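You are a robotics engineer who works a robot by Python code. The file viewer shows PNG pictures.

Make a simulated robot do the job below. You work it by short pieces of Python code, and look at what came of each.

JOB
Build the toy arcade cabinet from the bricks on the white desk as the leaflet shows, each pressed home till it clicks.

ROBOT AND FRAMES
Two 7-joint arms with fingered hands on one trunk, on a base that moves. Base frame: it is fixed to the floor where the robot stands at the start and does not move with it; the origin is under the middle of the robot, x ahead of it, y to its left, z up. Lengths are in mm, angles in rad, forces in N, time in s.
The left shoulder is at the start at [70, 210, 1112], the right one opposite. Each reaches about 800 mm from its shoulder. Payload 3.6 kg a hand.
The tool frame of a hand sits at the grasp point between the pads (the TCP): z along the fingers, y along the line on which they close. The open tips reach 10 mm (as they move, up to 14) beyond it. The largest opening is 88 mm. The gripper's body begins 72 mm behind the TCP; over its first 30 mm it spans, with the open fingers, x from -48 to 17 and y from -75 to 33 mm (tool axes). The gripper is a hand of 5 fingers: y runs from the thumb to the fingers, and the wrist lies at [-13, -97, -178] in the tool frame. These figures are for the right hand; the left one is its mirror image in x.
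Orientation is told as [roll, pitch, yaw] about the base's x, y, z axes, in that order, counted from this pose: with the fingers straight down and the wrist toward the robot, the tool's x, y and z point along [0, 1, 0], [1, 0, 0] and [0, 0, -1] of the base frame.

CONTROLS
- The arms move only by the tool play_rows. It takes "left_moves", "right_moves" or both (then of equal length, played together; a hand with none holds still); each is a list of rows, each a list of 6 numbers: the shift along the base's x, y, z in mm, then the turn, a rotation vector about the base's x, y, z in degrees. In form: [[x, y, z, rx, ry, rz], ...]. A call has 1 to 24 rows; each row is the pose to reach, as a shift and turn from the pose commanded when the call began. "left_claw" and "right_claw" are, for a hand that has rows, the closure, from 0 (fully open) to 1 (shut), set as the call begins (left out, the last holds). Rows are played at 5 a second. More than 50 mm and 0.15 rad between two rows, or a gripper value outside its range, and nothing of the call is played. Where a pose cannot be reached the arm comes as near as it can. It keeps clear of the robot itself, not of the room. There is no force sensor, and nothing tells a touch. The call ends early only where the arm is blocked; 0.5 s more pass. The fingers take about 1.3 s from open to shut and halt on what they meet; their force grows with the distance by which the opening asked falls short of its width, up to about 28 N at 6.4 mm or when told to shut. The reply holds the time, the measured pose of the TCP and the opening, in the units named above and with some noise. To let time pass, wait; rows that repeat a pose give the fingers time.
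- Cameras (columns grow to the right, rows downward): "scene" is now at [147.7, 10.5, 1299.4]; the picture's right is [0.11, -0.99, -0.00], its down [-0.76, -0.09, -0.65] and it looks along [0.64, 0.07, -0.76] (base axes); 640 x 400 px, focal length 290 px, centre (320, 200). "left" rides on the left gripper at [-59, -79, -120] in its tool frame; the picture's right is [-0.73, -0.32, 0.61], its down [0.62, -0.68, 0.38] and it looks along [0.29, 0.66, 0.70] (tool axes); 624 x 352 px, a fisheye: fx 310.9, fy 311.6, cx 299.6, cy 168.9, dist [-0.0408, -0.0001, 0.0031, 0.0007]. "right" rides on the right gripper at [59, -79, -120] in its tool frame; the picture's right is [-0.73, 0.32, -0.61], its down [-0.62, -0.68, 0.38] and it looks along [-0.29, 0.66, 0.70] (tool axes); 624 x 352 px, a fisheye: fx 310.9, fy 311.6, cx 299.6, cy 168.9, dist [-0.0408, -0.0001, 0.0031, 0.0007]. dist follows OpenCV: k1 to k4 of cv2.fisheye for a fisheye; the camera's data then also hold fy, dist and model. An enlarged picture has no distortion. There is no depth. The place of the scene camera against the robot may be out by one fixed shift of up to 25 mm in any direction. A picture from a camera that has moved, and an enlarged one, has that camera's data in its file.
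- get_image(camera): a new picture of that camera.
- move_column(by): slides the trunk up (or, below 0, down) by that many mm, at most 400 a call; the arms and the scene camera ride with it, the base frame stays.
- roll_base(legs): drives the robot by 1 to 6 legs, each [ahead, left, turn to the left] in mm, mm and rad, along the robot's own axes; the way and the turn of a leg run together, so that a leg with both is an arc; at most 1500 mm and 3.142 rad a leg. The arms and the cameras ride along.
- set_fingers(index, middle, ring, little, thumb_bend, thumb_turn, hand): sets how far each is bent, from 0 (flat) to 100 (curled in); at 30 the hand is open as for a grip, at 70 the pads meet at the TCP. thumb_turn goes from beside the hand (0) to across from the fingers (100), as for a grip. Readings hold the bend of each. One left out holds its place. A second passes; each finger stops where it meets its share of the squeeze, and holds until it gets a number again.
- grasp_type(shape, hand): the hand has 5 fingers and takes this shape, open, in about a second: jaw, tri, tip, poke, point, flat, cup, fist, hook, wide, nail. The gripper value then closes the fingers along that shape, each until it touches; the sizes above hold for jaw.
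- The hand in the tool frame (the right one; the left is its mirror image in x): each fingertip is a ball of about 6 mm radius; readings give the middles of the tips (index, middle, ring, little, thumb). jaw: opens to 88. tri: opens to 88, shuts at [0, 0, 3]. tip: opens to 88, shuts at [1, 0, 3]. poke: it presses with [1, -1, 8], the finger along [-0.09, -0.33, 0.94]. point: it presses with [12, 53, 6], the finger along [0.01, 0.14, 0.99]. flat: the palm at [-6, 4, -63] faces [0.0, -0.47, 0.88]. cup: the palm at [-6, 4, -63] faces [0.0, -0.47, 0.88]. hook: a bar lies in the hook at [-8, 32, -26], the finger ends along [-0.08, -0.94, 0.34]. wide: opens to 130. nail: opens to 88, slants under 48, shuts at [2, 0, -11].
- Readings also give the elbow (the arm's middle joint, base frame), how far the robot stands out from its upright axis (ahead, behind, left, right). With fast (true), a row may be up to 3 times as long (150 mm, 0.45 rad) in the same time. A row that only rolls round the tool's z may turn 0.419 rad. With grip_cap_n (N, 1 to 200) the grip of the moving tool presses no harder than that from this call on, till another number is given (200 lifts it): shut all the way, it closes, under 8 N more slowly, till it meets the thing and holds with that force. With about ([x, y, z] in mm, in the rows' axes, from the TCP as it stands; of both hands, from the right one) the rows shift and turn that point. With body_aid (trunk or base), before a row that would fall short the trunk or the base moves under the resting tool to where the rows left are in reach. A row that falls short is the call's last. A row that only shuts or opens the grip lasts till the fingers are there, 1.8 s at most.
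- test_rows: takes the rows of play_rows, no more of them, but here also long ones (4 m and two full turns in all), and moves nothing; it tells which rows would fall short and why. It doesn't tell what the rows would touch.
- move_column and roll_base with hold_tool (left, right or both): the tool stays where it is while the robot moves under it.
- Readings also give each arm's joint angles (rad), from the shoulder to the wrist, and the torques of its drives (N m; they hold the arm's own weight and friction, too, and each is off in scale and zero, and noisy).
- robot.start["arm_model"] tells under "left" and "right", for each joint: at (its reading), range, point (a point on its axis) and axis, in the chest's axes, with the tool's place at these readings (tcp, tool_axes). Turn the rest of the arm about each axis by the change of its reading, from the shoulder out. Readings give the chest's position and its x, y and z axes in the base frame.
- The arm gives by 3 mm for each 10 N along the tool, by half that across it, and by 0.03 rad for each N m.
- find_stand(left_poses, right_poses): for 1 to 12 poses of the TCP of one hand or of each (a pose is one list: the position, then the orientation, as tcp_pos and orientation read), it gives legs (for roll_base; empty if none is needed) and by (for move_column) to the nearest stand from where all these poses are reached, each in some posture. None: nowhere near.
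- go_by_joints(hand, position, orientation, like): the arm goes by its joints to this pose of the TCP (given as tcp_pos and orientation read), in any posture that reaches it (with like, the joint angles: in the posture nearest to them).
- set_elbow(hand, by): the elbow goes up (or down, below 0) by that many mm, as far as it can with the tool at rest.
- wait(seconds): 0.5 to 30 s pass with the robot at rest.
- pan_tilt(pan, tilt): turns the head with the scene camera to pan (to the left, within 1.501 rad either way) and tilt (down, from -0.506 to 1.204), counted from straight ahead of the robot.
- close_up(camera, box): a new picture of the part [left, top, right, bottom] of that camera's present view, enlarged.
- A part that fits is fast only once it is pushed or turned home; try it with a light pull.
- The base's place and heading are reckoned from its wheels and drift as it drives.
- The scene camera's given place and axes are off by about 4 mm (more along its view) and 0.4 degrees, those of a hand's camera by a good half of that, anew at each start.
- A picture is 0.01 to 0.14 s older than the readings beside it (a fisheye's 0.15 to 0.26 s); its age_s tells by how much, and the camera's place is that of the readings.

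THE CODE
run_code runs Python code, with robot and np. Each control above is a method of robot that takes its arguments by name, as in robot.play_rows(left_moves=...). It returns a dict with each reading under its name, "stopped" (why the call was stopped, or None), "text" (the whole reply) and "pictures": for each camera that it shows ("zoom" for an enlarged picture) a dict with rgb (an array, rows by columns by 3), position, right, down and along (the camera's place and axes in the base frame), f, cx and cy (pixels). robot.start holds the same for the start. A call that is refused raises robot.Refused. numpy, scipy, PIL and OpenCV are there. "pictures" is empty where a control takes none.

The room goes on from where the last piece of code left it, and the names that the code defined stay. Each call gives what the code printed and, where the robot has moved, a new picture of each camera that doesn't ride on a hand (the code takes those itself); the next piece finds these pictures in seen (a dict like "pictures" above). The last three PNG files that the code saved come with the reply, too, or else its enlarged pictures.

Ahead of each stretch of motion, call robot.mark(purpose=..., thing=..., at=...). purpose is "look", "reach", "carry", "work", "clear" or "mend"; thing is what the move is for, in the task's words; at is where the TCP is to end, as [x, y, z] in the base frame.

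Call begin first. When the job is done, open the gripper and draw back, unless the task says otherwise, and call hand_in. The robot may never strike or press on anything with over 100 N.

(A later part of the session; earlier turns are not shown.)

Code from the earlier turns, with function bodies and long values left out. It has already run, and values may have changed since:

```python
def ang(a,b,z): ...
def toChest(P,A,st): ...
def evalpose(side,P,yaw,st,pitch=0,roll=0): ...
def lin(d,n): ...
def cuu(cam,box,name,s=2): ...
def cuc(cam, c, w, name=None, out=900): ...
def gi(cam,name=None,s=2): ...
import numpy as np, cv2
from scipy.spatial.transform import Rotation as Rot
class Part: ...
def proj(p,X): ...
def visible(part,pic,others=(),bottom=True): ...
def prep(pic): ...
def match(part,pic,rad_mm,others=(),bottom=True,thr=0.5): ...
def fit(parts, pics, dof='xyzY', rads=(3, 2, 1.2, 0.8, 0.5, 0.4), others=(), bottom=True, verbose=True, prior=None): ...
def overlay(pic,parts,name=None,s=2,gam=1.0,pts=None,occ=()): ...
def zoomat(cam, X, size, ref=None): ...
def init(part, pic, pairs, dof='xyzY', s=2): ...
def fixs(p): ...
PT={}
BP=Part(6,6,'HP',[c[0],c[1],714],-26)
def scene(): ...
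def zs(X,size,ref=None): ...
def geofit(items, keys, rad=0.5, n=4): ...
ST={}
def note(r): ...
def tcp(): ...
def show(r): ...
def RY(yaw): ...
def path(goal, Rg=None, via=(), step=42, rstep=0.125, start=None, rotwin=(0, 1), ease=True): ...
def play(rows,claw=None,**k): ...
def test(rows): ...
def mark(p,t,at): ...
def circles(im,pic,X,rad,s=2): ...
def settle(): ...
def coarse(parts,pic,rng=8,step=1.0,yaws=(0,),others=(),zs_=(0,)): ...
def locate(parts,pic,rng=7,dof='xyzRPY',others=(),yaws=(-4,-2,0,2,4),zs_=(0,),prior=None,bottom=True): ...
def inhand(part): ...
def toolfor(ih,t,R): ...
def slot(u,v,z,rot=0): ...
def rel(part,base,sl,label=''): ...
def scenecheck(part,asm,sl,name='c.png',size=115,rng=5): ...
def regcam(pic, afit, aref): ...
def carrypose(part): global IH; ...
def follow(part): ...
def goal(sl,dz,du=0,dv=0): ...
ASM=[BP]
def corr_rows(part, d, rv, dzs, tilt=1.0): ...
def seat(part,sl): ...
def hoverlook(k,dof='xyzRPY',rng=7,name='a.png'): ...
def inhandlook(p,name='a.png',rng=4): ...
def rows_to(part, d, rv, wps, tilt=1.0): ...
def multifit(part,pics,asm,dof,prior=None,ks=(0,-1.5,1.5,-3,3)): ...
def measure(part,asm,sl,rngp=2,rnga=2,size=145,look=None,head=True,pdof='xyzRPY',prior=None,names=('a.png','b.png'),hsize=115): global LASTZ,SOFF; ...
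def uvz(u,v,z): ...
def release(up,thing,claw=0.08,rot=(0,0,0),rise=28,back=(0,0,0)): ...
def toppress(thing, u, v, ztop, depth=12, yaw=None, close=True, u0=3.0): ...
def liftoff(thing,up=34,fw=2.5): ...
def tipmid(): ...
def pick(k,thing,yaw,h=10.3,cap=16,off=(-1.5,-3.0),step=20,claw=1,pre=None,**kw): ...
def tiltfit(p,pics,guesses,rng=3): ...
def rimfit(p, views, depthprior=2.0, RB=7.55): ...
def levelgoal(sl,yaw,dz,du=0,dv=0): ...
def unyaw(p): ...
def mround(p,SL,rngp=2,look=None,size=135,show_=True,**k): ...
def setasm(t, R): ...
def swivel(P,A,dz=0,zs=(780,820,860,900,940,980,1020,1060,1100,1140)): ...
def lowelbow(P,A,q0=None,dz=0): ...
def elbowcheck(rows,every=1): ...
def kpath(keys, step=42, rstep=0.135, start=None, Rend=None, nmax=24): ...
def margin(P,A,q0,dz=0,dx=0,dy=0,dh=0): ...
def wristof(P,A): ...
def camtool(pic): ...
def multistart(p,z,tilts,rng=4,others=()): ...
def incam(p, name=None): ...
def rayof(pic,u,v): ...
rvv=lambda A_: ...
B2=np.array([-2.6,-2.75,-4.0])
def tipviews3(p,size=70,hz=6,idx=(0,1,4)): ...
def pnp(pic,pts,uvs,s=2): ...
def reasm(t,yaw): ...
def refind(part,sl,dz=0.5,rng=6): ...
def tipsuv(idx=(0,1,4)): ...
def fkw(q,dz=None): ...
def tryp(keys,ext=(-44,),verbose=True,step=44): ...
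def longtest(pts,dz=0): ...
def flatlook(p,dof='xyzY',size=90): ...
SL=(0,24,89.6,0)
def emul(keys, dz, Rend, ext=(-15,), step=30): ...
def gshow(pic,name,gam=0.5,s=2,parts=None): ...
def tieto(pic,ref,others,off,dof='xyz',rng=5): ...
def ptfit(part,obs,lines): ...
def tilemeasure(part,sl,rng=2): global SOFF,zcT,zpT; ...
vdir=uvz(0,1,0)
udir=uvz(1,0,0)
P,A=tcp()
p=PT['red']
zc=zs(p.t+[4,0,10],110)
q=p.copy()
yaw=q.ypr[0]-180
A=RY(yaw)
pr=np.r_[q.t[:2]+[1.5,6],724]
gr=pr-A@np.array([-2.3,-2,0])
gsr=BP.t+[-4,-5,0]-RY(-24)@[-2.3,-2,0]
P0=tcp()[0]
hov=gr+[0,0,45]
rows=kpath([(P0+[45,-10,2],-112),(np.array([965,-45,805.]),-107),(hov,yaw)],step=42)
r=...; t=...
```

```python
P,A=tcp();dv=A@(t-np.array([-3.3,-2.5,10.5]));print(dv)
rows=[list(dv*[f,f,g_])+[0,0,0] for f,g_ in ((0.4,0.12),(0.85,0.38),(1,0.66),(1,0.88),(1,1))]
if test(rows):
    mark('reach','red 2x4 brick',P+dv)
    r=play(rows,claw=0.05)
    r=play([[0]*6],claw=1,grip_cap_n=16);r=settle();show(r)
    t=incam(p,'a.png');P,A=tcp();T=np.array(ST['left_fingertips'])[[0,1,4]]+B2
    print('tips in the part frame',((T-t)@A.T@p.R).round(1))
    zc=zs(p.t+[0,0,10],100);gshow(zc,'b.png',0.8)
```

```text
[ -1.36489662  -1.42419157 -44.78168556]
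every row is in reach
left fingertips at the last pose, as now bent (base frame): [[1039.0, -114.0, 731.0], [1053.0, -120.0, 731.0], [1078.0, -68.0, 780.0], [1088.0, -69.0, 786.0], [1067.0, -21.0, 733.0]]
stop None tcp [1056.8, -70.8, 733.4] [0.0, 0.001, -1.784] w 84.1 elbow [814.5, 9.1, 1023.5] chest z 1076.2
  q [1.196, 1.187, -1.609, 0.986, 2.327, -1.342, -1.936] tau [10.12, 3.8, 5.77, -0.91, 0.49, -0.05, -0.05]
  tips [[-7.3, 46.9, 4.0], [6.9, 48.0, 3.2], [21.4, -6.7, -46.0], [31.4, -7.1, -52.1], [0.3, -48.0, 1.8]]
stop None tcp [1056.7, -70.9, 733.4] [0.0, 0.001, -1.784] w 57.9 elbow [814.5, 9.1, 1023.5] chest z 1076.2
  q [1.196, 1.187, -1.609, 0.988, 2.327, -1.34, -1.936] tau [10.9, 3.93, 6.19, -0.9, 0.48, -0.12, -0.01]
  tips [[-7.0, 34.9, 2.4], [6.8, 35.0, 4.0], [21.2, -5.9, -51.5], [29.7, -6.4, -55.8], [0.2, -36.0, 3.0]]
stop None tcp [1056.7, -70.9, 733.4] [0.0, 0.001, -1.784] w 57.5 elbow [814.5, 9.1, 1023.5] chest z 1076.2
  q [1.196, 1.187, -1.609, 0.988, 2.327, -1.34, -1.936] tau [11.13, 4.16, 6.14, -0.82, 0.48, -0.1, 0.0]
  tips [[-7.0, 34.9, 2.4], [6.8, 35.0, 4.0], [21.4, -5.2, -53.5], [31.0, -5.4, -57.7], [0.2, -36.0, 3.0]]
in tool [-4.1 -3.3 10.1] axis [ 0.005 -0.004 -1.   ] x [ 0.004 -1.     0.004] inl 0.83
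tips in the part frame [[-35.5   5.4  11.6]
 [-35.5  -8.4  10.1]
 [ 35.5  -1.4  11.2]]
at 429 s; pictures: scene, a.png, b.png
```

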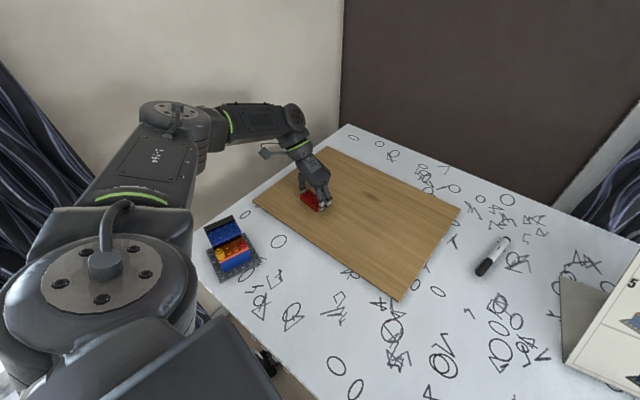

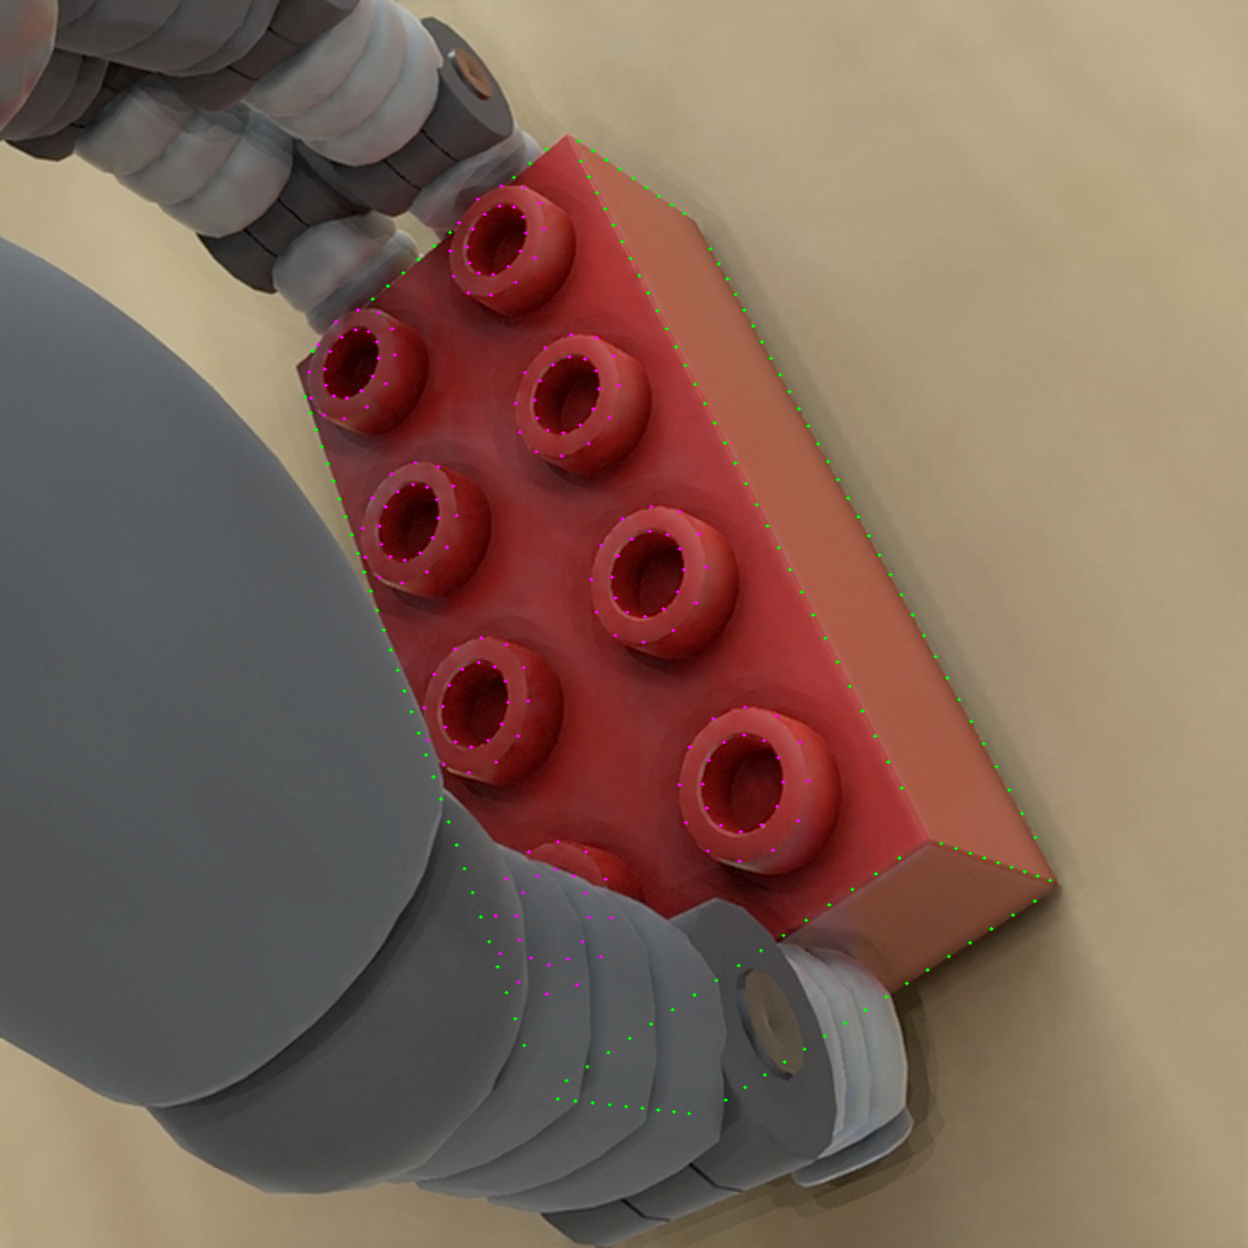

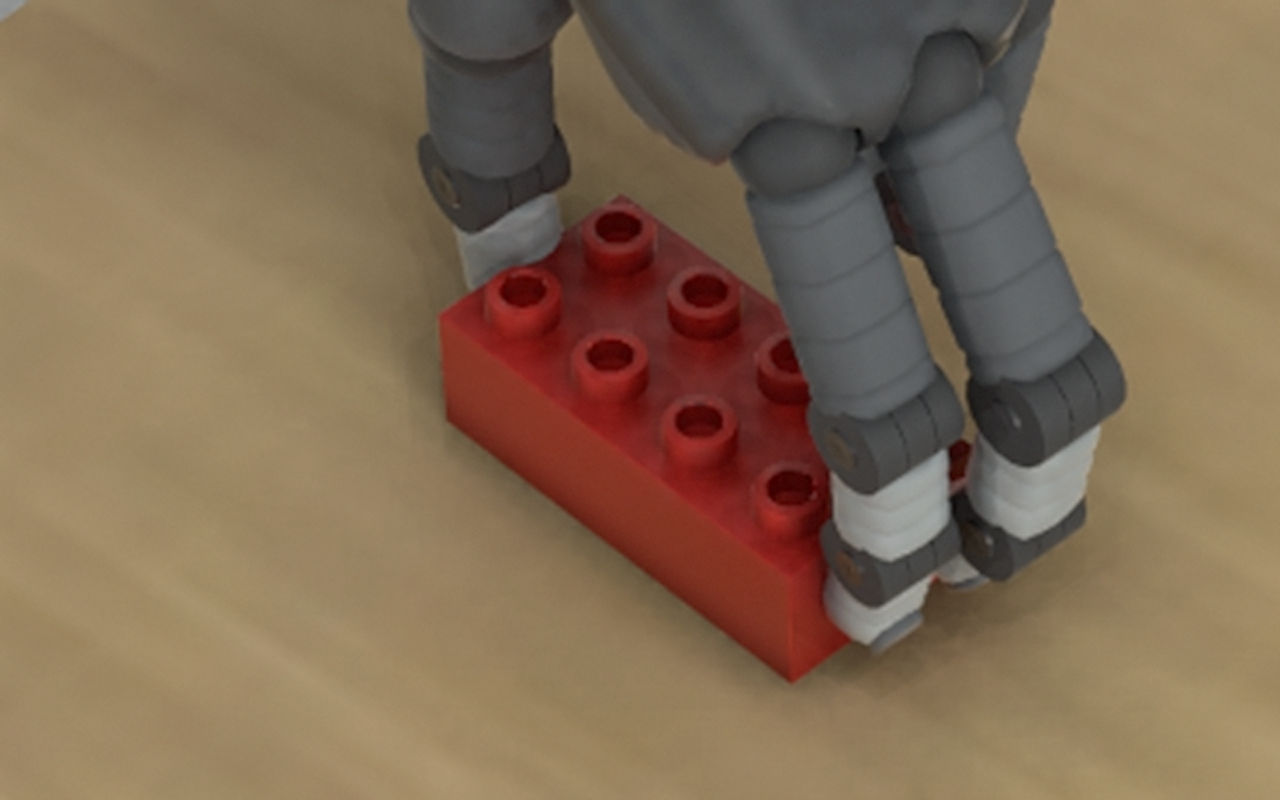

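```python
SL=(0,0,89.6,180);IH=(t.copy(),A.T@p.R)
setasm(np.array([823.0,-8.5,714.8]),Rot.from_euler('z',-23.85,degrees=True).as_matrix())
g,Ag=goal(SL,17);yg=np.degrees(np.arctan2(Ag[1,1],Ag[0,1]));print(g,yg)
P0=tcp()[0]
keys=[(P0+[-3,1,22],-101.5),(P0+[-45,10,68],-88),(np.array([930,-48,836.]),-58),(g+[26,-11,9],yg-6),(g,yg)]
rows=kpath(keys,step=36,Rend=Ag);print(len(rows));print((P0+np.array(rows)[:,:3]).round(0).tolist())
if test(rows+[list(np.array(rows[-1])+[0,0,-32,0,0,0])]):
    mark('carry','red 2x4 brick',g)
    r=play(rows);r=settle();show(r);follow(p)
    t=incam(p);SOFF=np.array([2.5,-1.5,-2.])
    H=gi('left');zh=zoomat('left',BP.t+uvz(0,-4,66),160,H);locate(ASM,zh,rng=7,others=[p],yaws=(0,))
    d,rv=measure(p,ASM,SL,rngp=1,rnga=1,look=BP.t+uvz(0,-6,70),size=160)
```

```text
[827.6141859   -6.15140303 831.51531136] -23.562282721996716
13
[[1055.0, -70.0, 750.0], [1042.0, -67.0, 775.0], [1020.0, -63.0, 796.0], [999.0, -59.0, 809.0], [979.0, -56.0, 820.0], [960.0, -53.0, 829.0], [940.0, -50.0, 834.0], [921.0, -46.0, 837.0], [903.0, -39.0, 839.0], [885.0, -31.0, 840.0], [864.0, -22.0, 840.0], [842.0, -12.0, 838.0], [828.0, -6.0, 832.0]]
every row is in reach
left fingertips at the last pose, as now bent (base frame): [[856.0, -25.0, 797.0], [862.0, -13.0, 797.0], [830.0, 16.0, 854.0], [835.0, 25.0, 859.0], [794.0, 10.0, 797.0]]
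stop None tcp [828.0, -4.8, 835.3] [0.004, 0.003, -0.416] w 57.5 elbow [488.3, 50.3, 1159.3] chest z 1074.5
  q [1.147, 2.421, -1.705, 2.292, 1.923, -0.454, -0.576] tau [-1.73, 4.73, 6.03, -0.45, 0.07, 0.62, -0.01]
  tips [[-7.0, 34.9, 2.4], [7.9, 35.1, 3.0], [21.0, -4.0, -54.7], [30.7, -5.1, -59.5], [0.2, -36.0, 3.0]]
stop None tcp [827.9, -4.8, 835.3] [0.004, 0.003, -0.416] w 57.5 elbow [488.3, 50.3, 1159.3] chest z 1074.5
  q [1.147, 2.421, -1.705, 2.292, 1.922, -0.454, -0.576] tau [-2.73, 3.7, 6.25, -1.05, 0.2, 0.52, 0.01]
  tips [[-7.0, 34.9, 2.4], [7.9, 35.1, 3.0], [21.0, -4.0, -54.7], [30.7, -5.1, -59.5], [0.2, -36.0, 3.0]]
in tool [-3.9 -3.7 10. ] axis [ 0.002 -0.003 -1.   ] x [ 0.006 -1.     0.003] inl 0.86
fit pos [822.5  -10.41 712.92] yaw,pitch,roll [-23.99  -0.15   0.09] inl 0.79 med 0.102 N 1526 sd [0.03 0.03 0.11 0.03 0.03 0.03]
fit pos [822.53 -10.39 712.92] yaw,pitch,roll [-23.99  -0.16   0.09] inl 0.79 med 0.105 N 1526 sd [0.03 0.03 0.11 0.03 0.03 0.03]
head inl 0.66 [ 2.7 -0.7 -0.3]
joint pos [821.52  -8.19 821.81] yaw,pitch,roll [1.557e+02 1.300e-01 1.000e-01] inl 0.87 med 0.061
=> off u,v,z [-1.52  1.78 19.29] rot about u,v,z [-0.2   0.03 -0.32]
at 433 s; pictures: scene, b.png, a.png
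```

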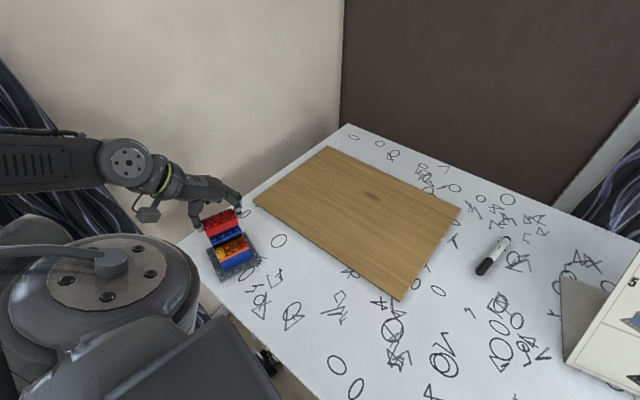

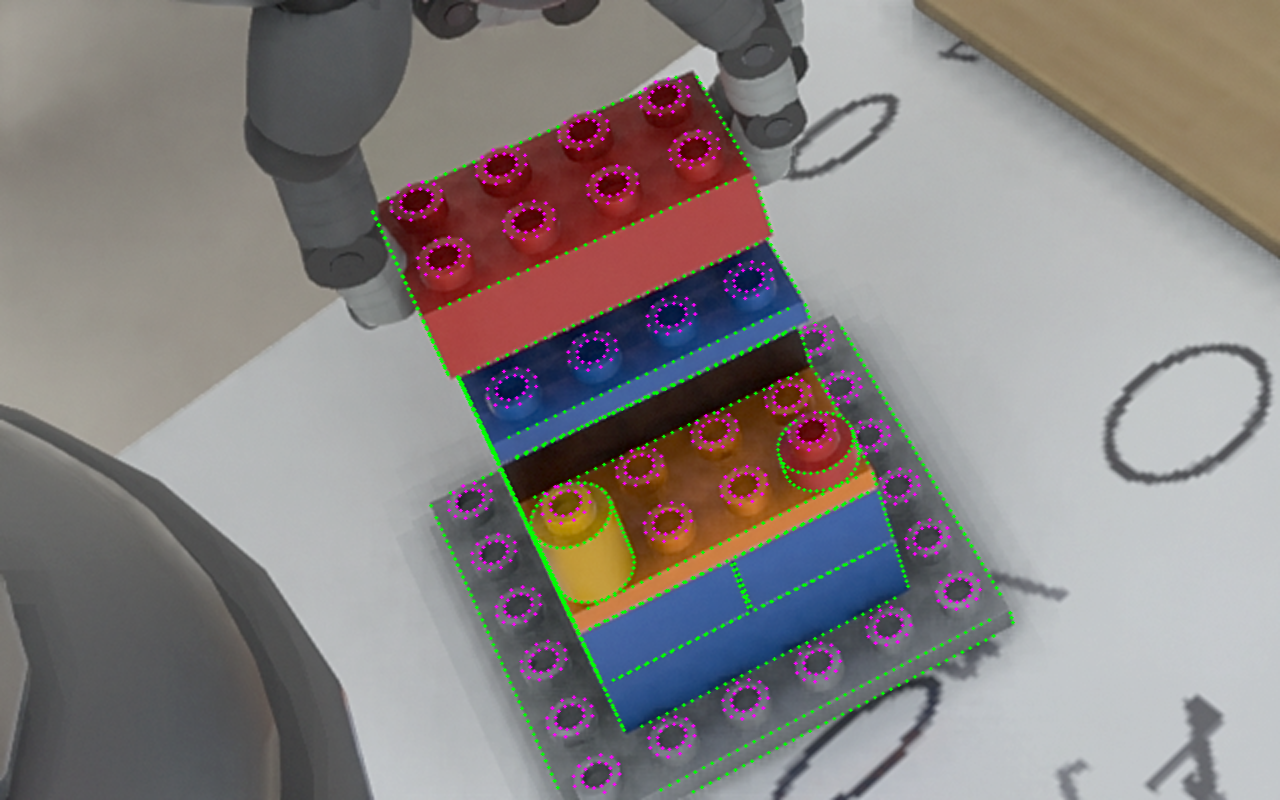

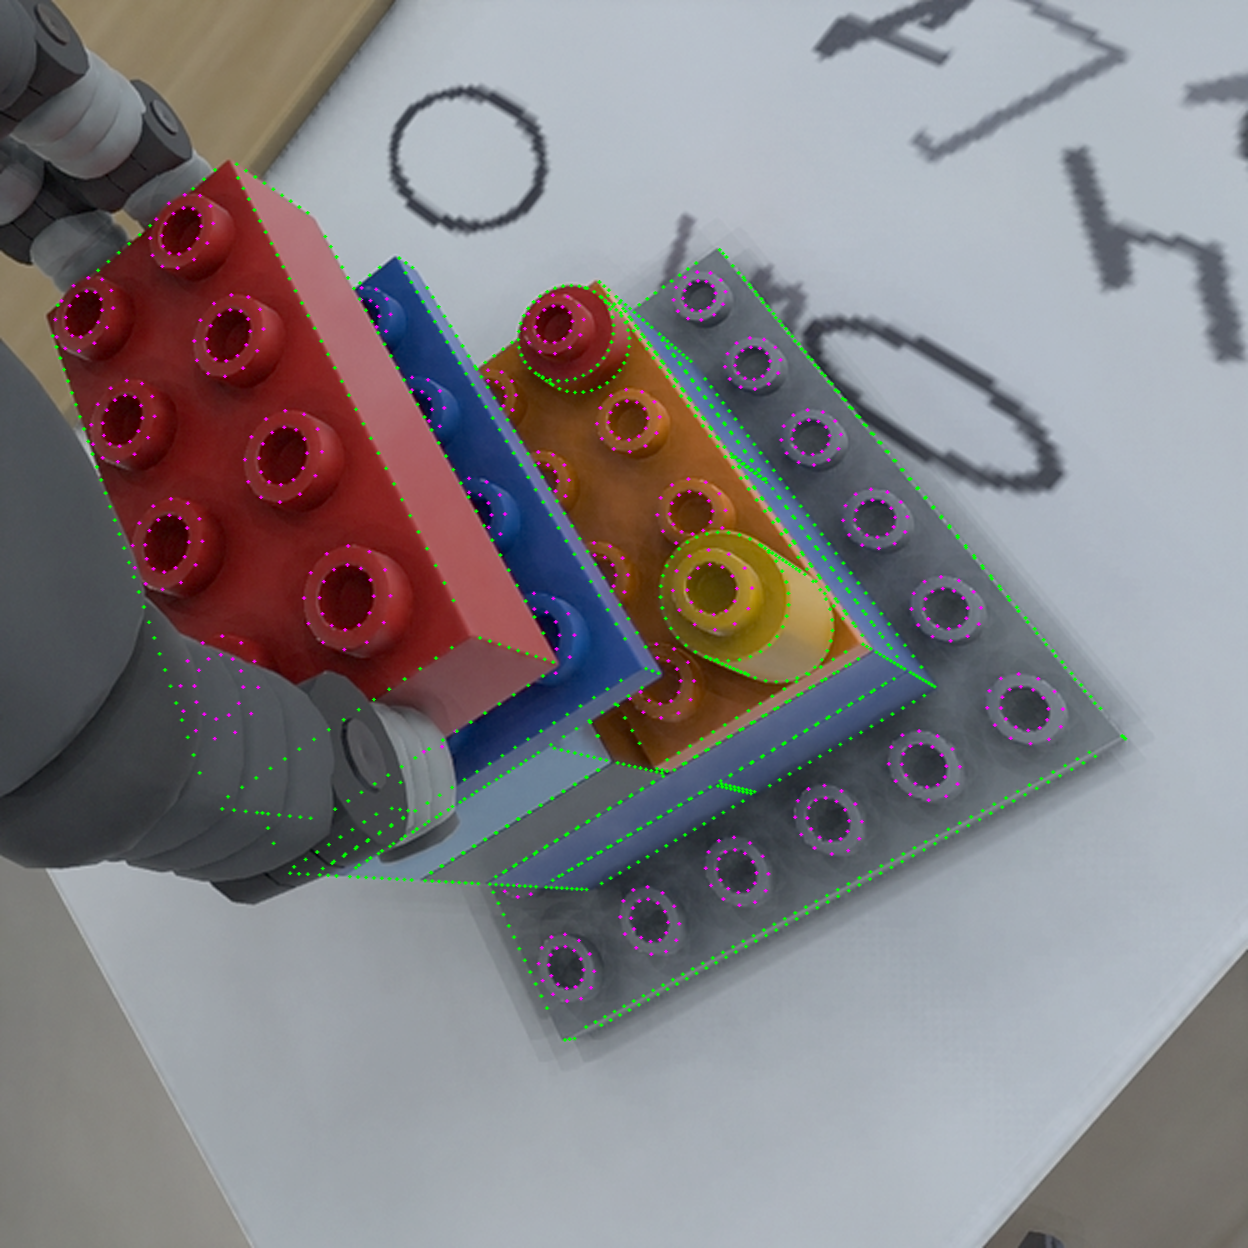

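```python
carrypose(p);rows=rows_to(p,d,rv,[(-0.6,0.1,16),(0,-1.0,11),(0,-0.9,7.3),(0,-0.8,5.6)])
mark('carry','red 2x4 brick',tcp()[0]+rows[-1][:3]);r=play(rows);r=settle();follow(p)
d,rv=measure(p,ASM,SL,rngp=2,rnga=3,look=BP.t+uvz(0,-6,70),size=160)
```

```text
stop None tcp [827.8, -8.3, 818.3] [0.011, 0.0, -0.407] w 57.5 elbow [499.2, 56.0, 1158.9] chest z 1074.5
  q [1.119, 2.389, -1.749, 2.295, 1.862, -0.375, -0.536] tau [-2.65, 4.07, 6.45, -0.85, 0.06, 0.58, 0.07]
  tips [[-7.0, 34.9, 2.4], [7.9, 35.1, 3.0], [21.0, -4.0, -54.7], [30.7, -5.1, -59.5], [0.2, -36.0, 3.0]]
fit pos [823.25  -8.66 714.24] yaw,pitch,roll [-23.89  -0.2    0.13] inl 0.78 med 0.102 N 1498 sd [0.03 0.03 0.1  0.04 0.04 0.03]
head inl 0.66 [ 2.  -2.3 -1.8]
joint pos [822.89  -9.9  808.36] yaw,pitch,roll [156.15   0.29  -0.4 ] inl 0.87 med 0.060
=> off u,v,z [ 0.5  -1.07  4.52] rot about u,v,z [ 0.26 -0.09  0.04]
at 435 s; pictures: scene, b.png, a.png
```

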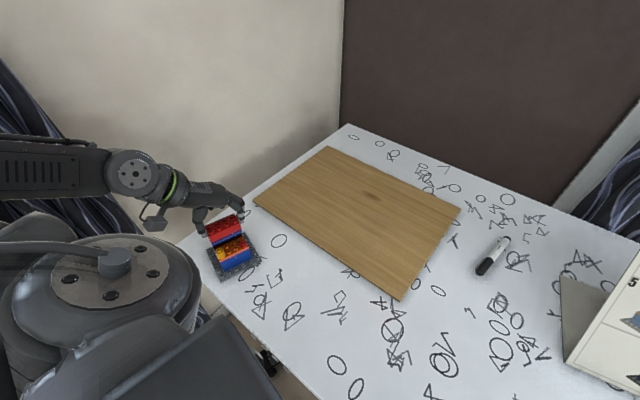

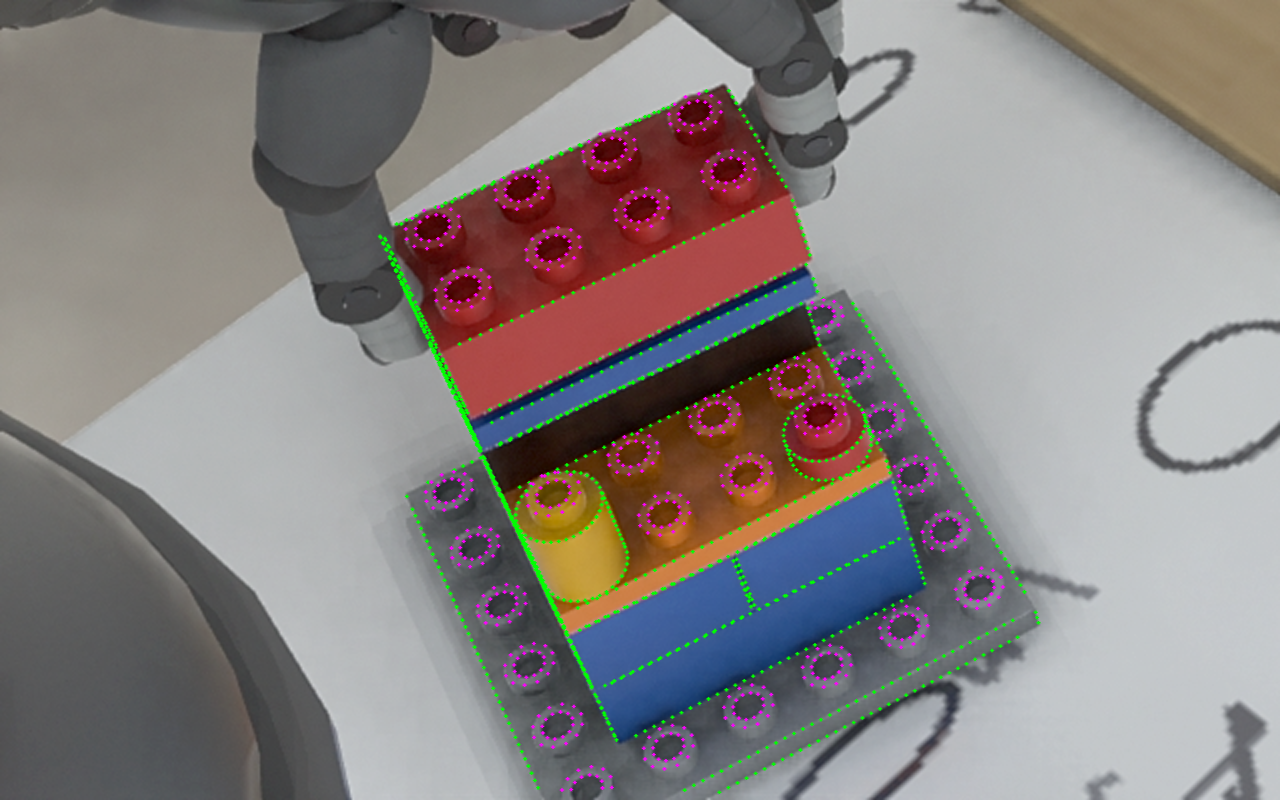

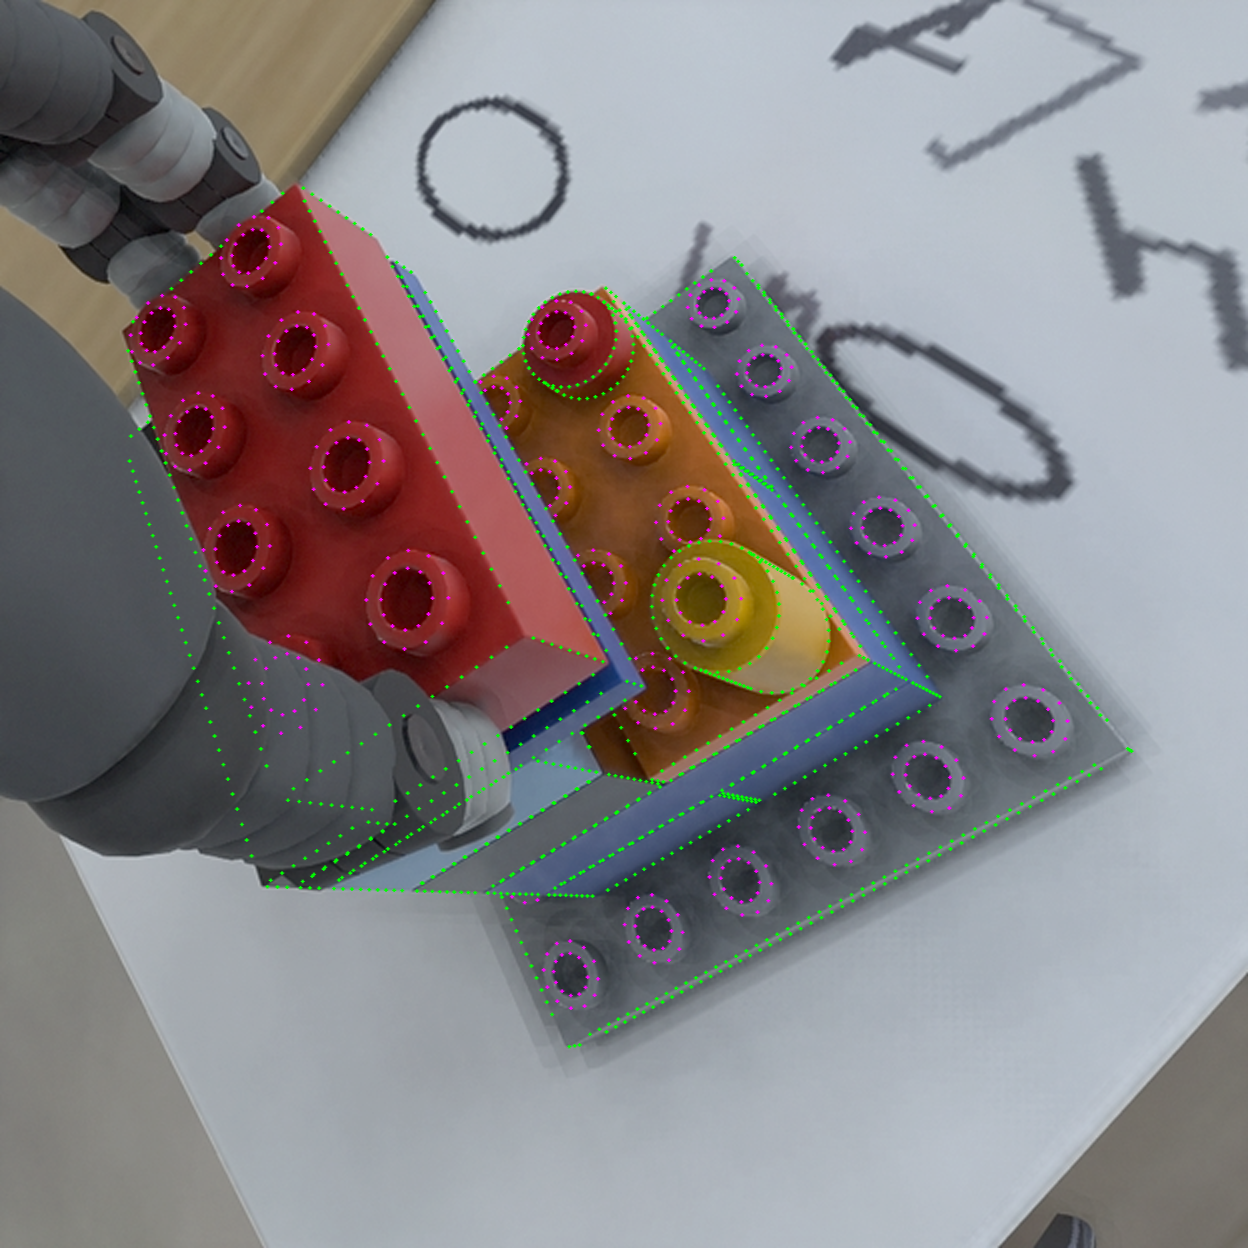

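```python
carrypose(p);rows=rows_to(p,d,rv,[(0.1,-0.3,4.9),(0,0,4.7),(0,0,3.2),(0,0,1.4)])
mark('work','red 2x4 brick',tcp()[0]+rows[-1][:3]);r=play(rows);r=settle();follow(p)
d,rv=measure(p,ASM,SL,rngp=2,rnga=3,look=BP.t+uvz(0,-6,70),size=160)
```

```text
stop None tcp [827.8, -7.2, 817.5] [0.002, 0.005, -0.409] w 57.4 elbow [498.1, 53.9, 1156.0] chest z 1074.4
  q [1.126, 2.382, -1.754, 2.286, 1.873, -0.384, -0.545] tau [-2.42, 4.31, 4.29, -1.2, 0.08, 0.01, -0.07]
  tips [[-7.3, 33.0, 3.5], [7.9, 35.1, 3.0], [21.0, -4.0, -54.7], [30.7, -5.1, -59.5], [0.2, -36.0, 3.0]]
fit pos [822.18 -10.37 714.96] yaw,pitch,roll [-24.1   -0.13   0.08] inl 0.77 med 0.101 N 1528 sd [0.03 0.03 0.1  0.03 0.04 0.03]
head inl 0.69 [ 3.2 -1.2 -2.6]
joint pos [821.51 -10.42 808.18] yaw,pitch,roll [ 1.5607e+02 -1.0000e-01  1.3000e-01] inl 0.87 med 0.057
=> off u,v,z [-0.39 -0.18  3.62] rot about u,v,z [-0.22  0.22  0.17]
at 436 s; pictures: scene, b.png, a.png
```

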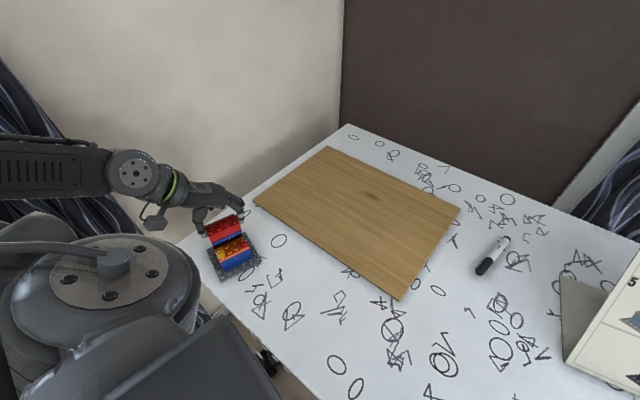

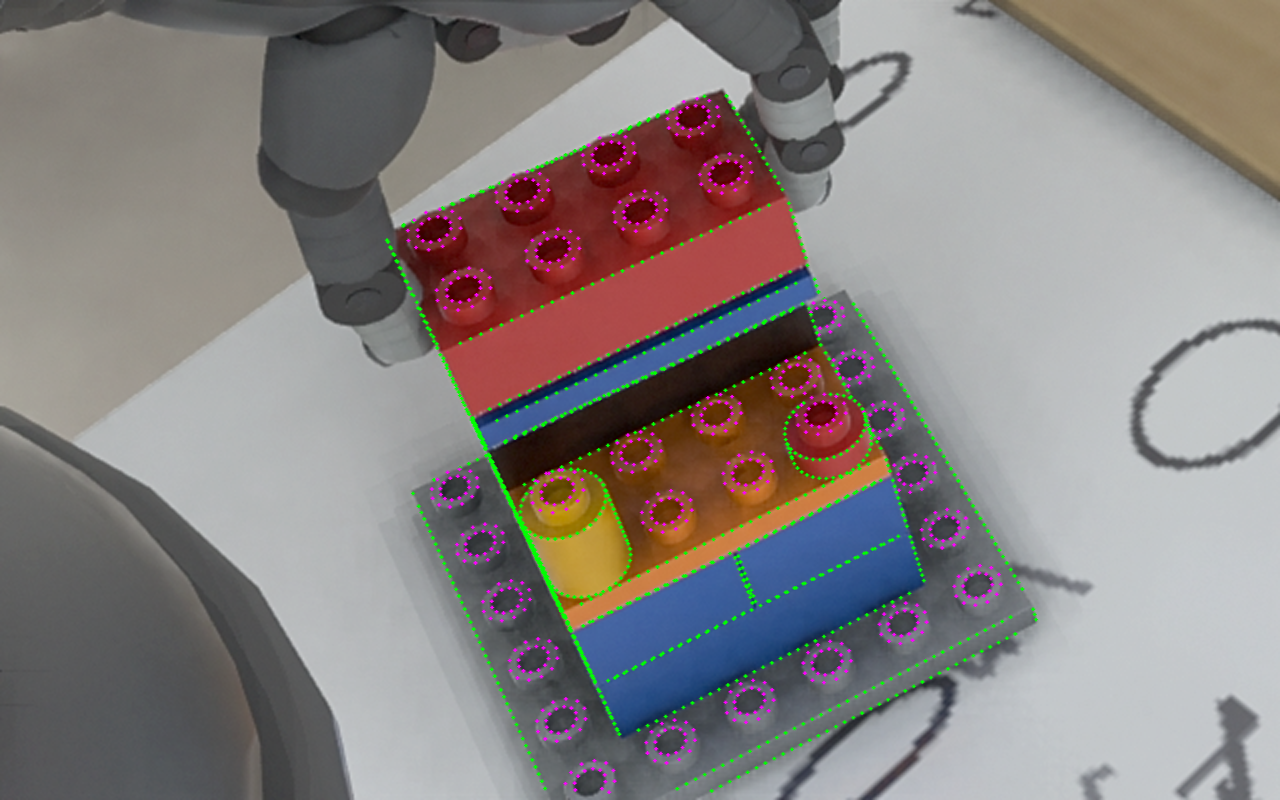

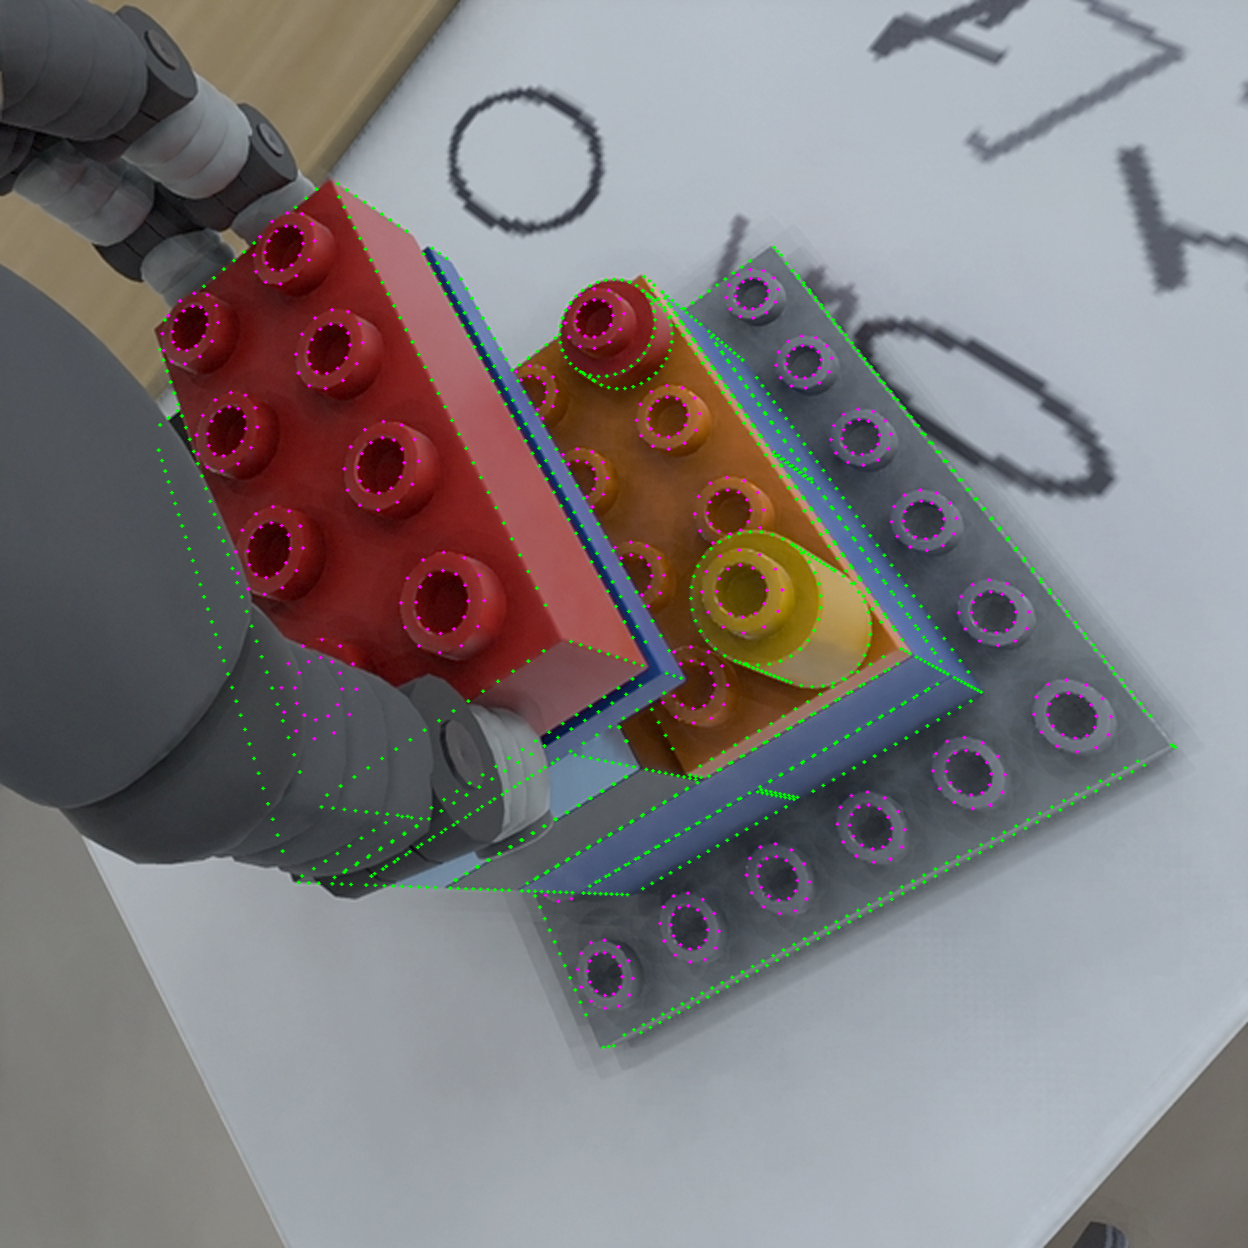

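```python
vdir=uvz(0,1,0);udir=uvz(1,0,0);P,A=tcp()
rows=[list(udir*0.4+vdir*v_+[0,0,z_])+[0,0,0] for v_,z_ in ((0.2,-1.5),(0.3,-5),(0.45,-9),(0.6,-13),(0.7,-16.5))]
mark('work','red 2x4 brick',P-[0,0,3.6])
r=play(rows,claw=1,grip_cap_n=28);r=settle();show(r);print('moved',((tcp()[0]-P)@BP.R).round(1))
p.t,p.R=slot(0,0,90.2,180)
H=gi('left');zh=zoomat('left',BP.t+uvz(0,-4,66),160,H);locate(ASM,zh,rng=5,others=[p],yaws=(0,));p.t,p.R=slot(0,0,90.2,180)
d,rv=measure(p,ASM,SL,rngp=2,rnga=1,look=BP.t+uvz(0,-6,70),size=160)
```

```text
stop None tcp [826.7, -7.8, 809.6] [0.009, -0.002, -0.406] w 48.8 elbow [508.8, 57.5, 1156.7] chest z 1074.3
  q [1.126, 2.361, -1.784, 2.272, 1.854, -0.351, -0.541] tau [-5.33, 0.99, -1.71, -1.47, -0.65, -1.51, -0.22]
  tips [[-6.1, 34.2, 2.0], [7.0, 34.9, 1.7], [21.0, -4.0, -54.7], [30.7, -5.1, -59.5], [1.2, -35.4, 2.1]]
stop None tcp [826.8, -7.8, 809.2] [0.009, -0.002, -0.406] w 48.8 elbow [508.8, 57.5, 1156.7] chest z 1074.1
  q [1.126, 2.36, -1.785, 2.272, 1.854, -0.351, -0.543] tau [-5.58, 1.58, -0.99, -1.38, -0.55, -1.43, -0.2]
  tips [[-6.1, 34.2, 2.0], [7.0, 34.9, 1.7], [21.0, -4.0, -54.7], [30.7, -5.1, -59.5], [1.2, -35.4, 2.1]]
moved [-0.7 -1.  -8.3]
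fit pos [822.39  -9.8  715.05] yaw,pitch,roll [-24.11  -0.16   0.23] inl 0.79 med 0.101 N 1499 sd [0.03 0.03 0.1  0.04 0.04 0.03]
fit pos [822.38  -9.83 715.04] yaw,pitch,roll [-24.12  -0.16   0.2 ] inl 0.77 med 0.100 N 1515 sd [0.03 0.03 0.1  0.03 0.04 0.03]
head inl 0.69 [ 3.1 -1.5 -2.9]
joint pos [821.66  -9.96 804.83] yaw,pitch,roll [ 1.5586e+02  1.0000e-02 -3.4000e-01] inl 0.85 med 0.081
=> off u,v,z [-0.36 -0.09  0.2 ] rot about u,v,z [ 0.13  0.15 -0.03]
at 438 s; pictures: scene, b.png, a.png
```

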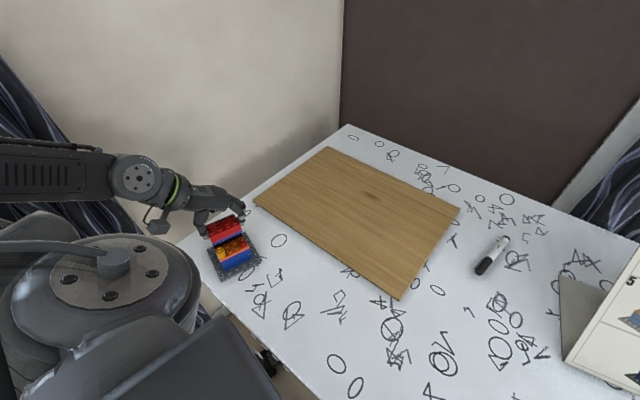

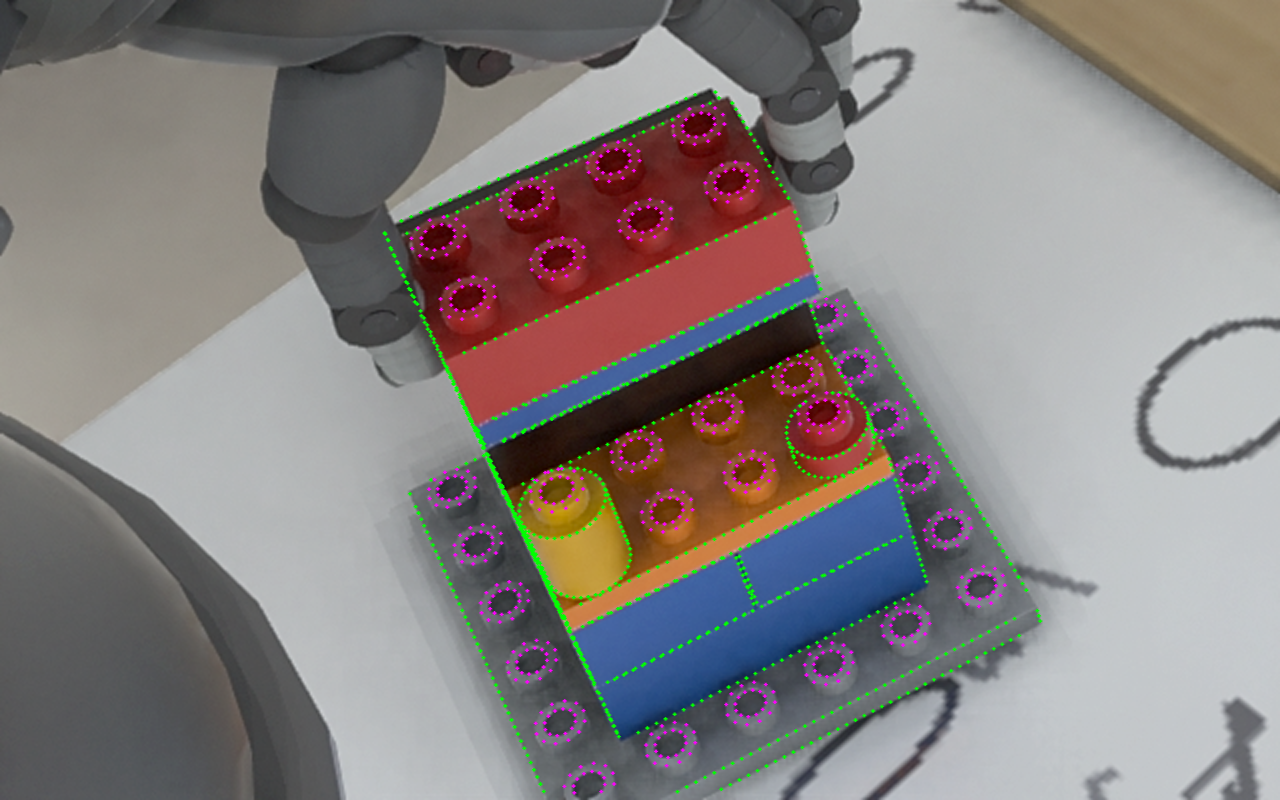

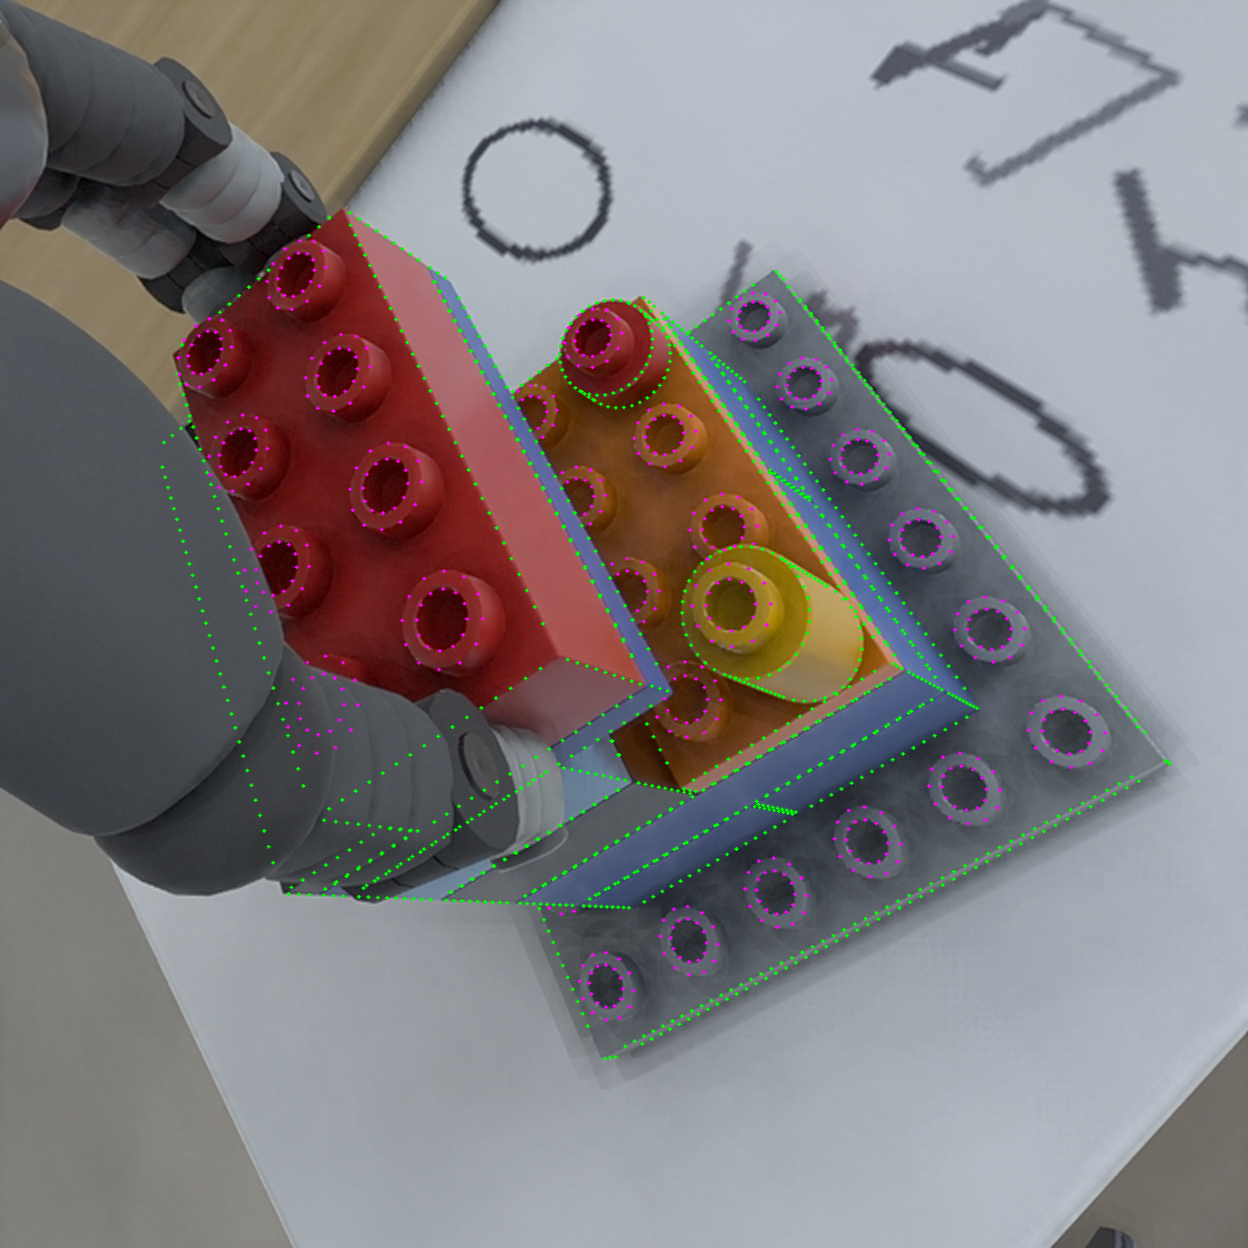

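```python
print(tcp())
print(SL, BP.t)
```

```text
(array([826.8,  -7.8, 809.2]), array([[ 0.39490513,  0.91870608,  0.00539173],
       [ 0.91867782, -0.39493688,  0.00747842],
       [ 0.00899986,  0.002     , -0.9999575 ]]))
(0, 0, 89.6, 180) [822.37688997  -9.82750205 715.03736921]
at 438 s; pictures: none, as the robot has not moved
```

```python
r=release(10.5,'red 2x4 brick',claw=0.06,rise=34)
print(tcp()[0])
d,rv=measure(p,ASM,SL,rngp=2,rnga=3,look=BP.t+uvz(0,-6,70),size=160)
print(BP.t)
```

```text
stop None tcp [829.2, -6.2, 811.5] [0.004, 0.001, -0.409] w 48.4 elbow [503.4, 56.8, 1153.4] chest z 1073.4
  q [1.127, 2.368, -1.773, 2.278, 1.864, -0.367, -0.546] tau [-1.78, 4.85, 4.87, -1.12, 0.05, 0.21, -0.03]
  tips [[-7.7, 35.0, 3.0], [7.0, 34.9, 1.7], [21.0, -4.0, -54.7], [30.7, -5.1, -59.5], [-0.6, -36.0, 2.4]]
stop None tcp [827.2, -6.4, 844.6] [0.003, 0.003, -0.408] w 78.8 elbow [485.2, 46.0, 1162.3] chest z 1073.6
  q [1.136, 2.438, -1.665, 2.307, 1.932, -0.473, -0.552] tau [-2.02, 4.44, 6.31, -0.89, 0.19, 0.55, 0.03]
  tips [[-6.9, 47.5, 3.0], [7.3, 48.2, 2.5], [21.1, -5.8, -46.0], [29.8, -7.2, -52.0], [0.0, -47.8, 2.5]]
[827.2  -6.4 844.6]
fit pos [823.53  -8.92 715.83] yaw,pitch,roll [-24.4   -0.18   0.22] inl 0.78 med 0.106 N 1504 sd [0.03 0.03 0.11 0.03 0.03 0.03]
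head inl 0.70 [ 1.6 -1.8 -3.5]
joint pos [822.96  -9.08 805.57] yaw,pitch,roll [ 1.5555e+02  1.3000e-01 -1.6000e-01] inl 0.95 med 0.074
=> off u,v,z [-0.17 -0.04  0.14] rot about u,v,z [-0.05  0.05 -0.05]
[823.53063614  -8.92118427 715.83473466]
at 442 s; pictures: scene, b.png, a.png
```

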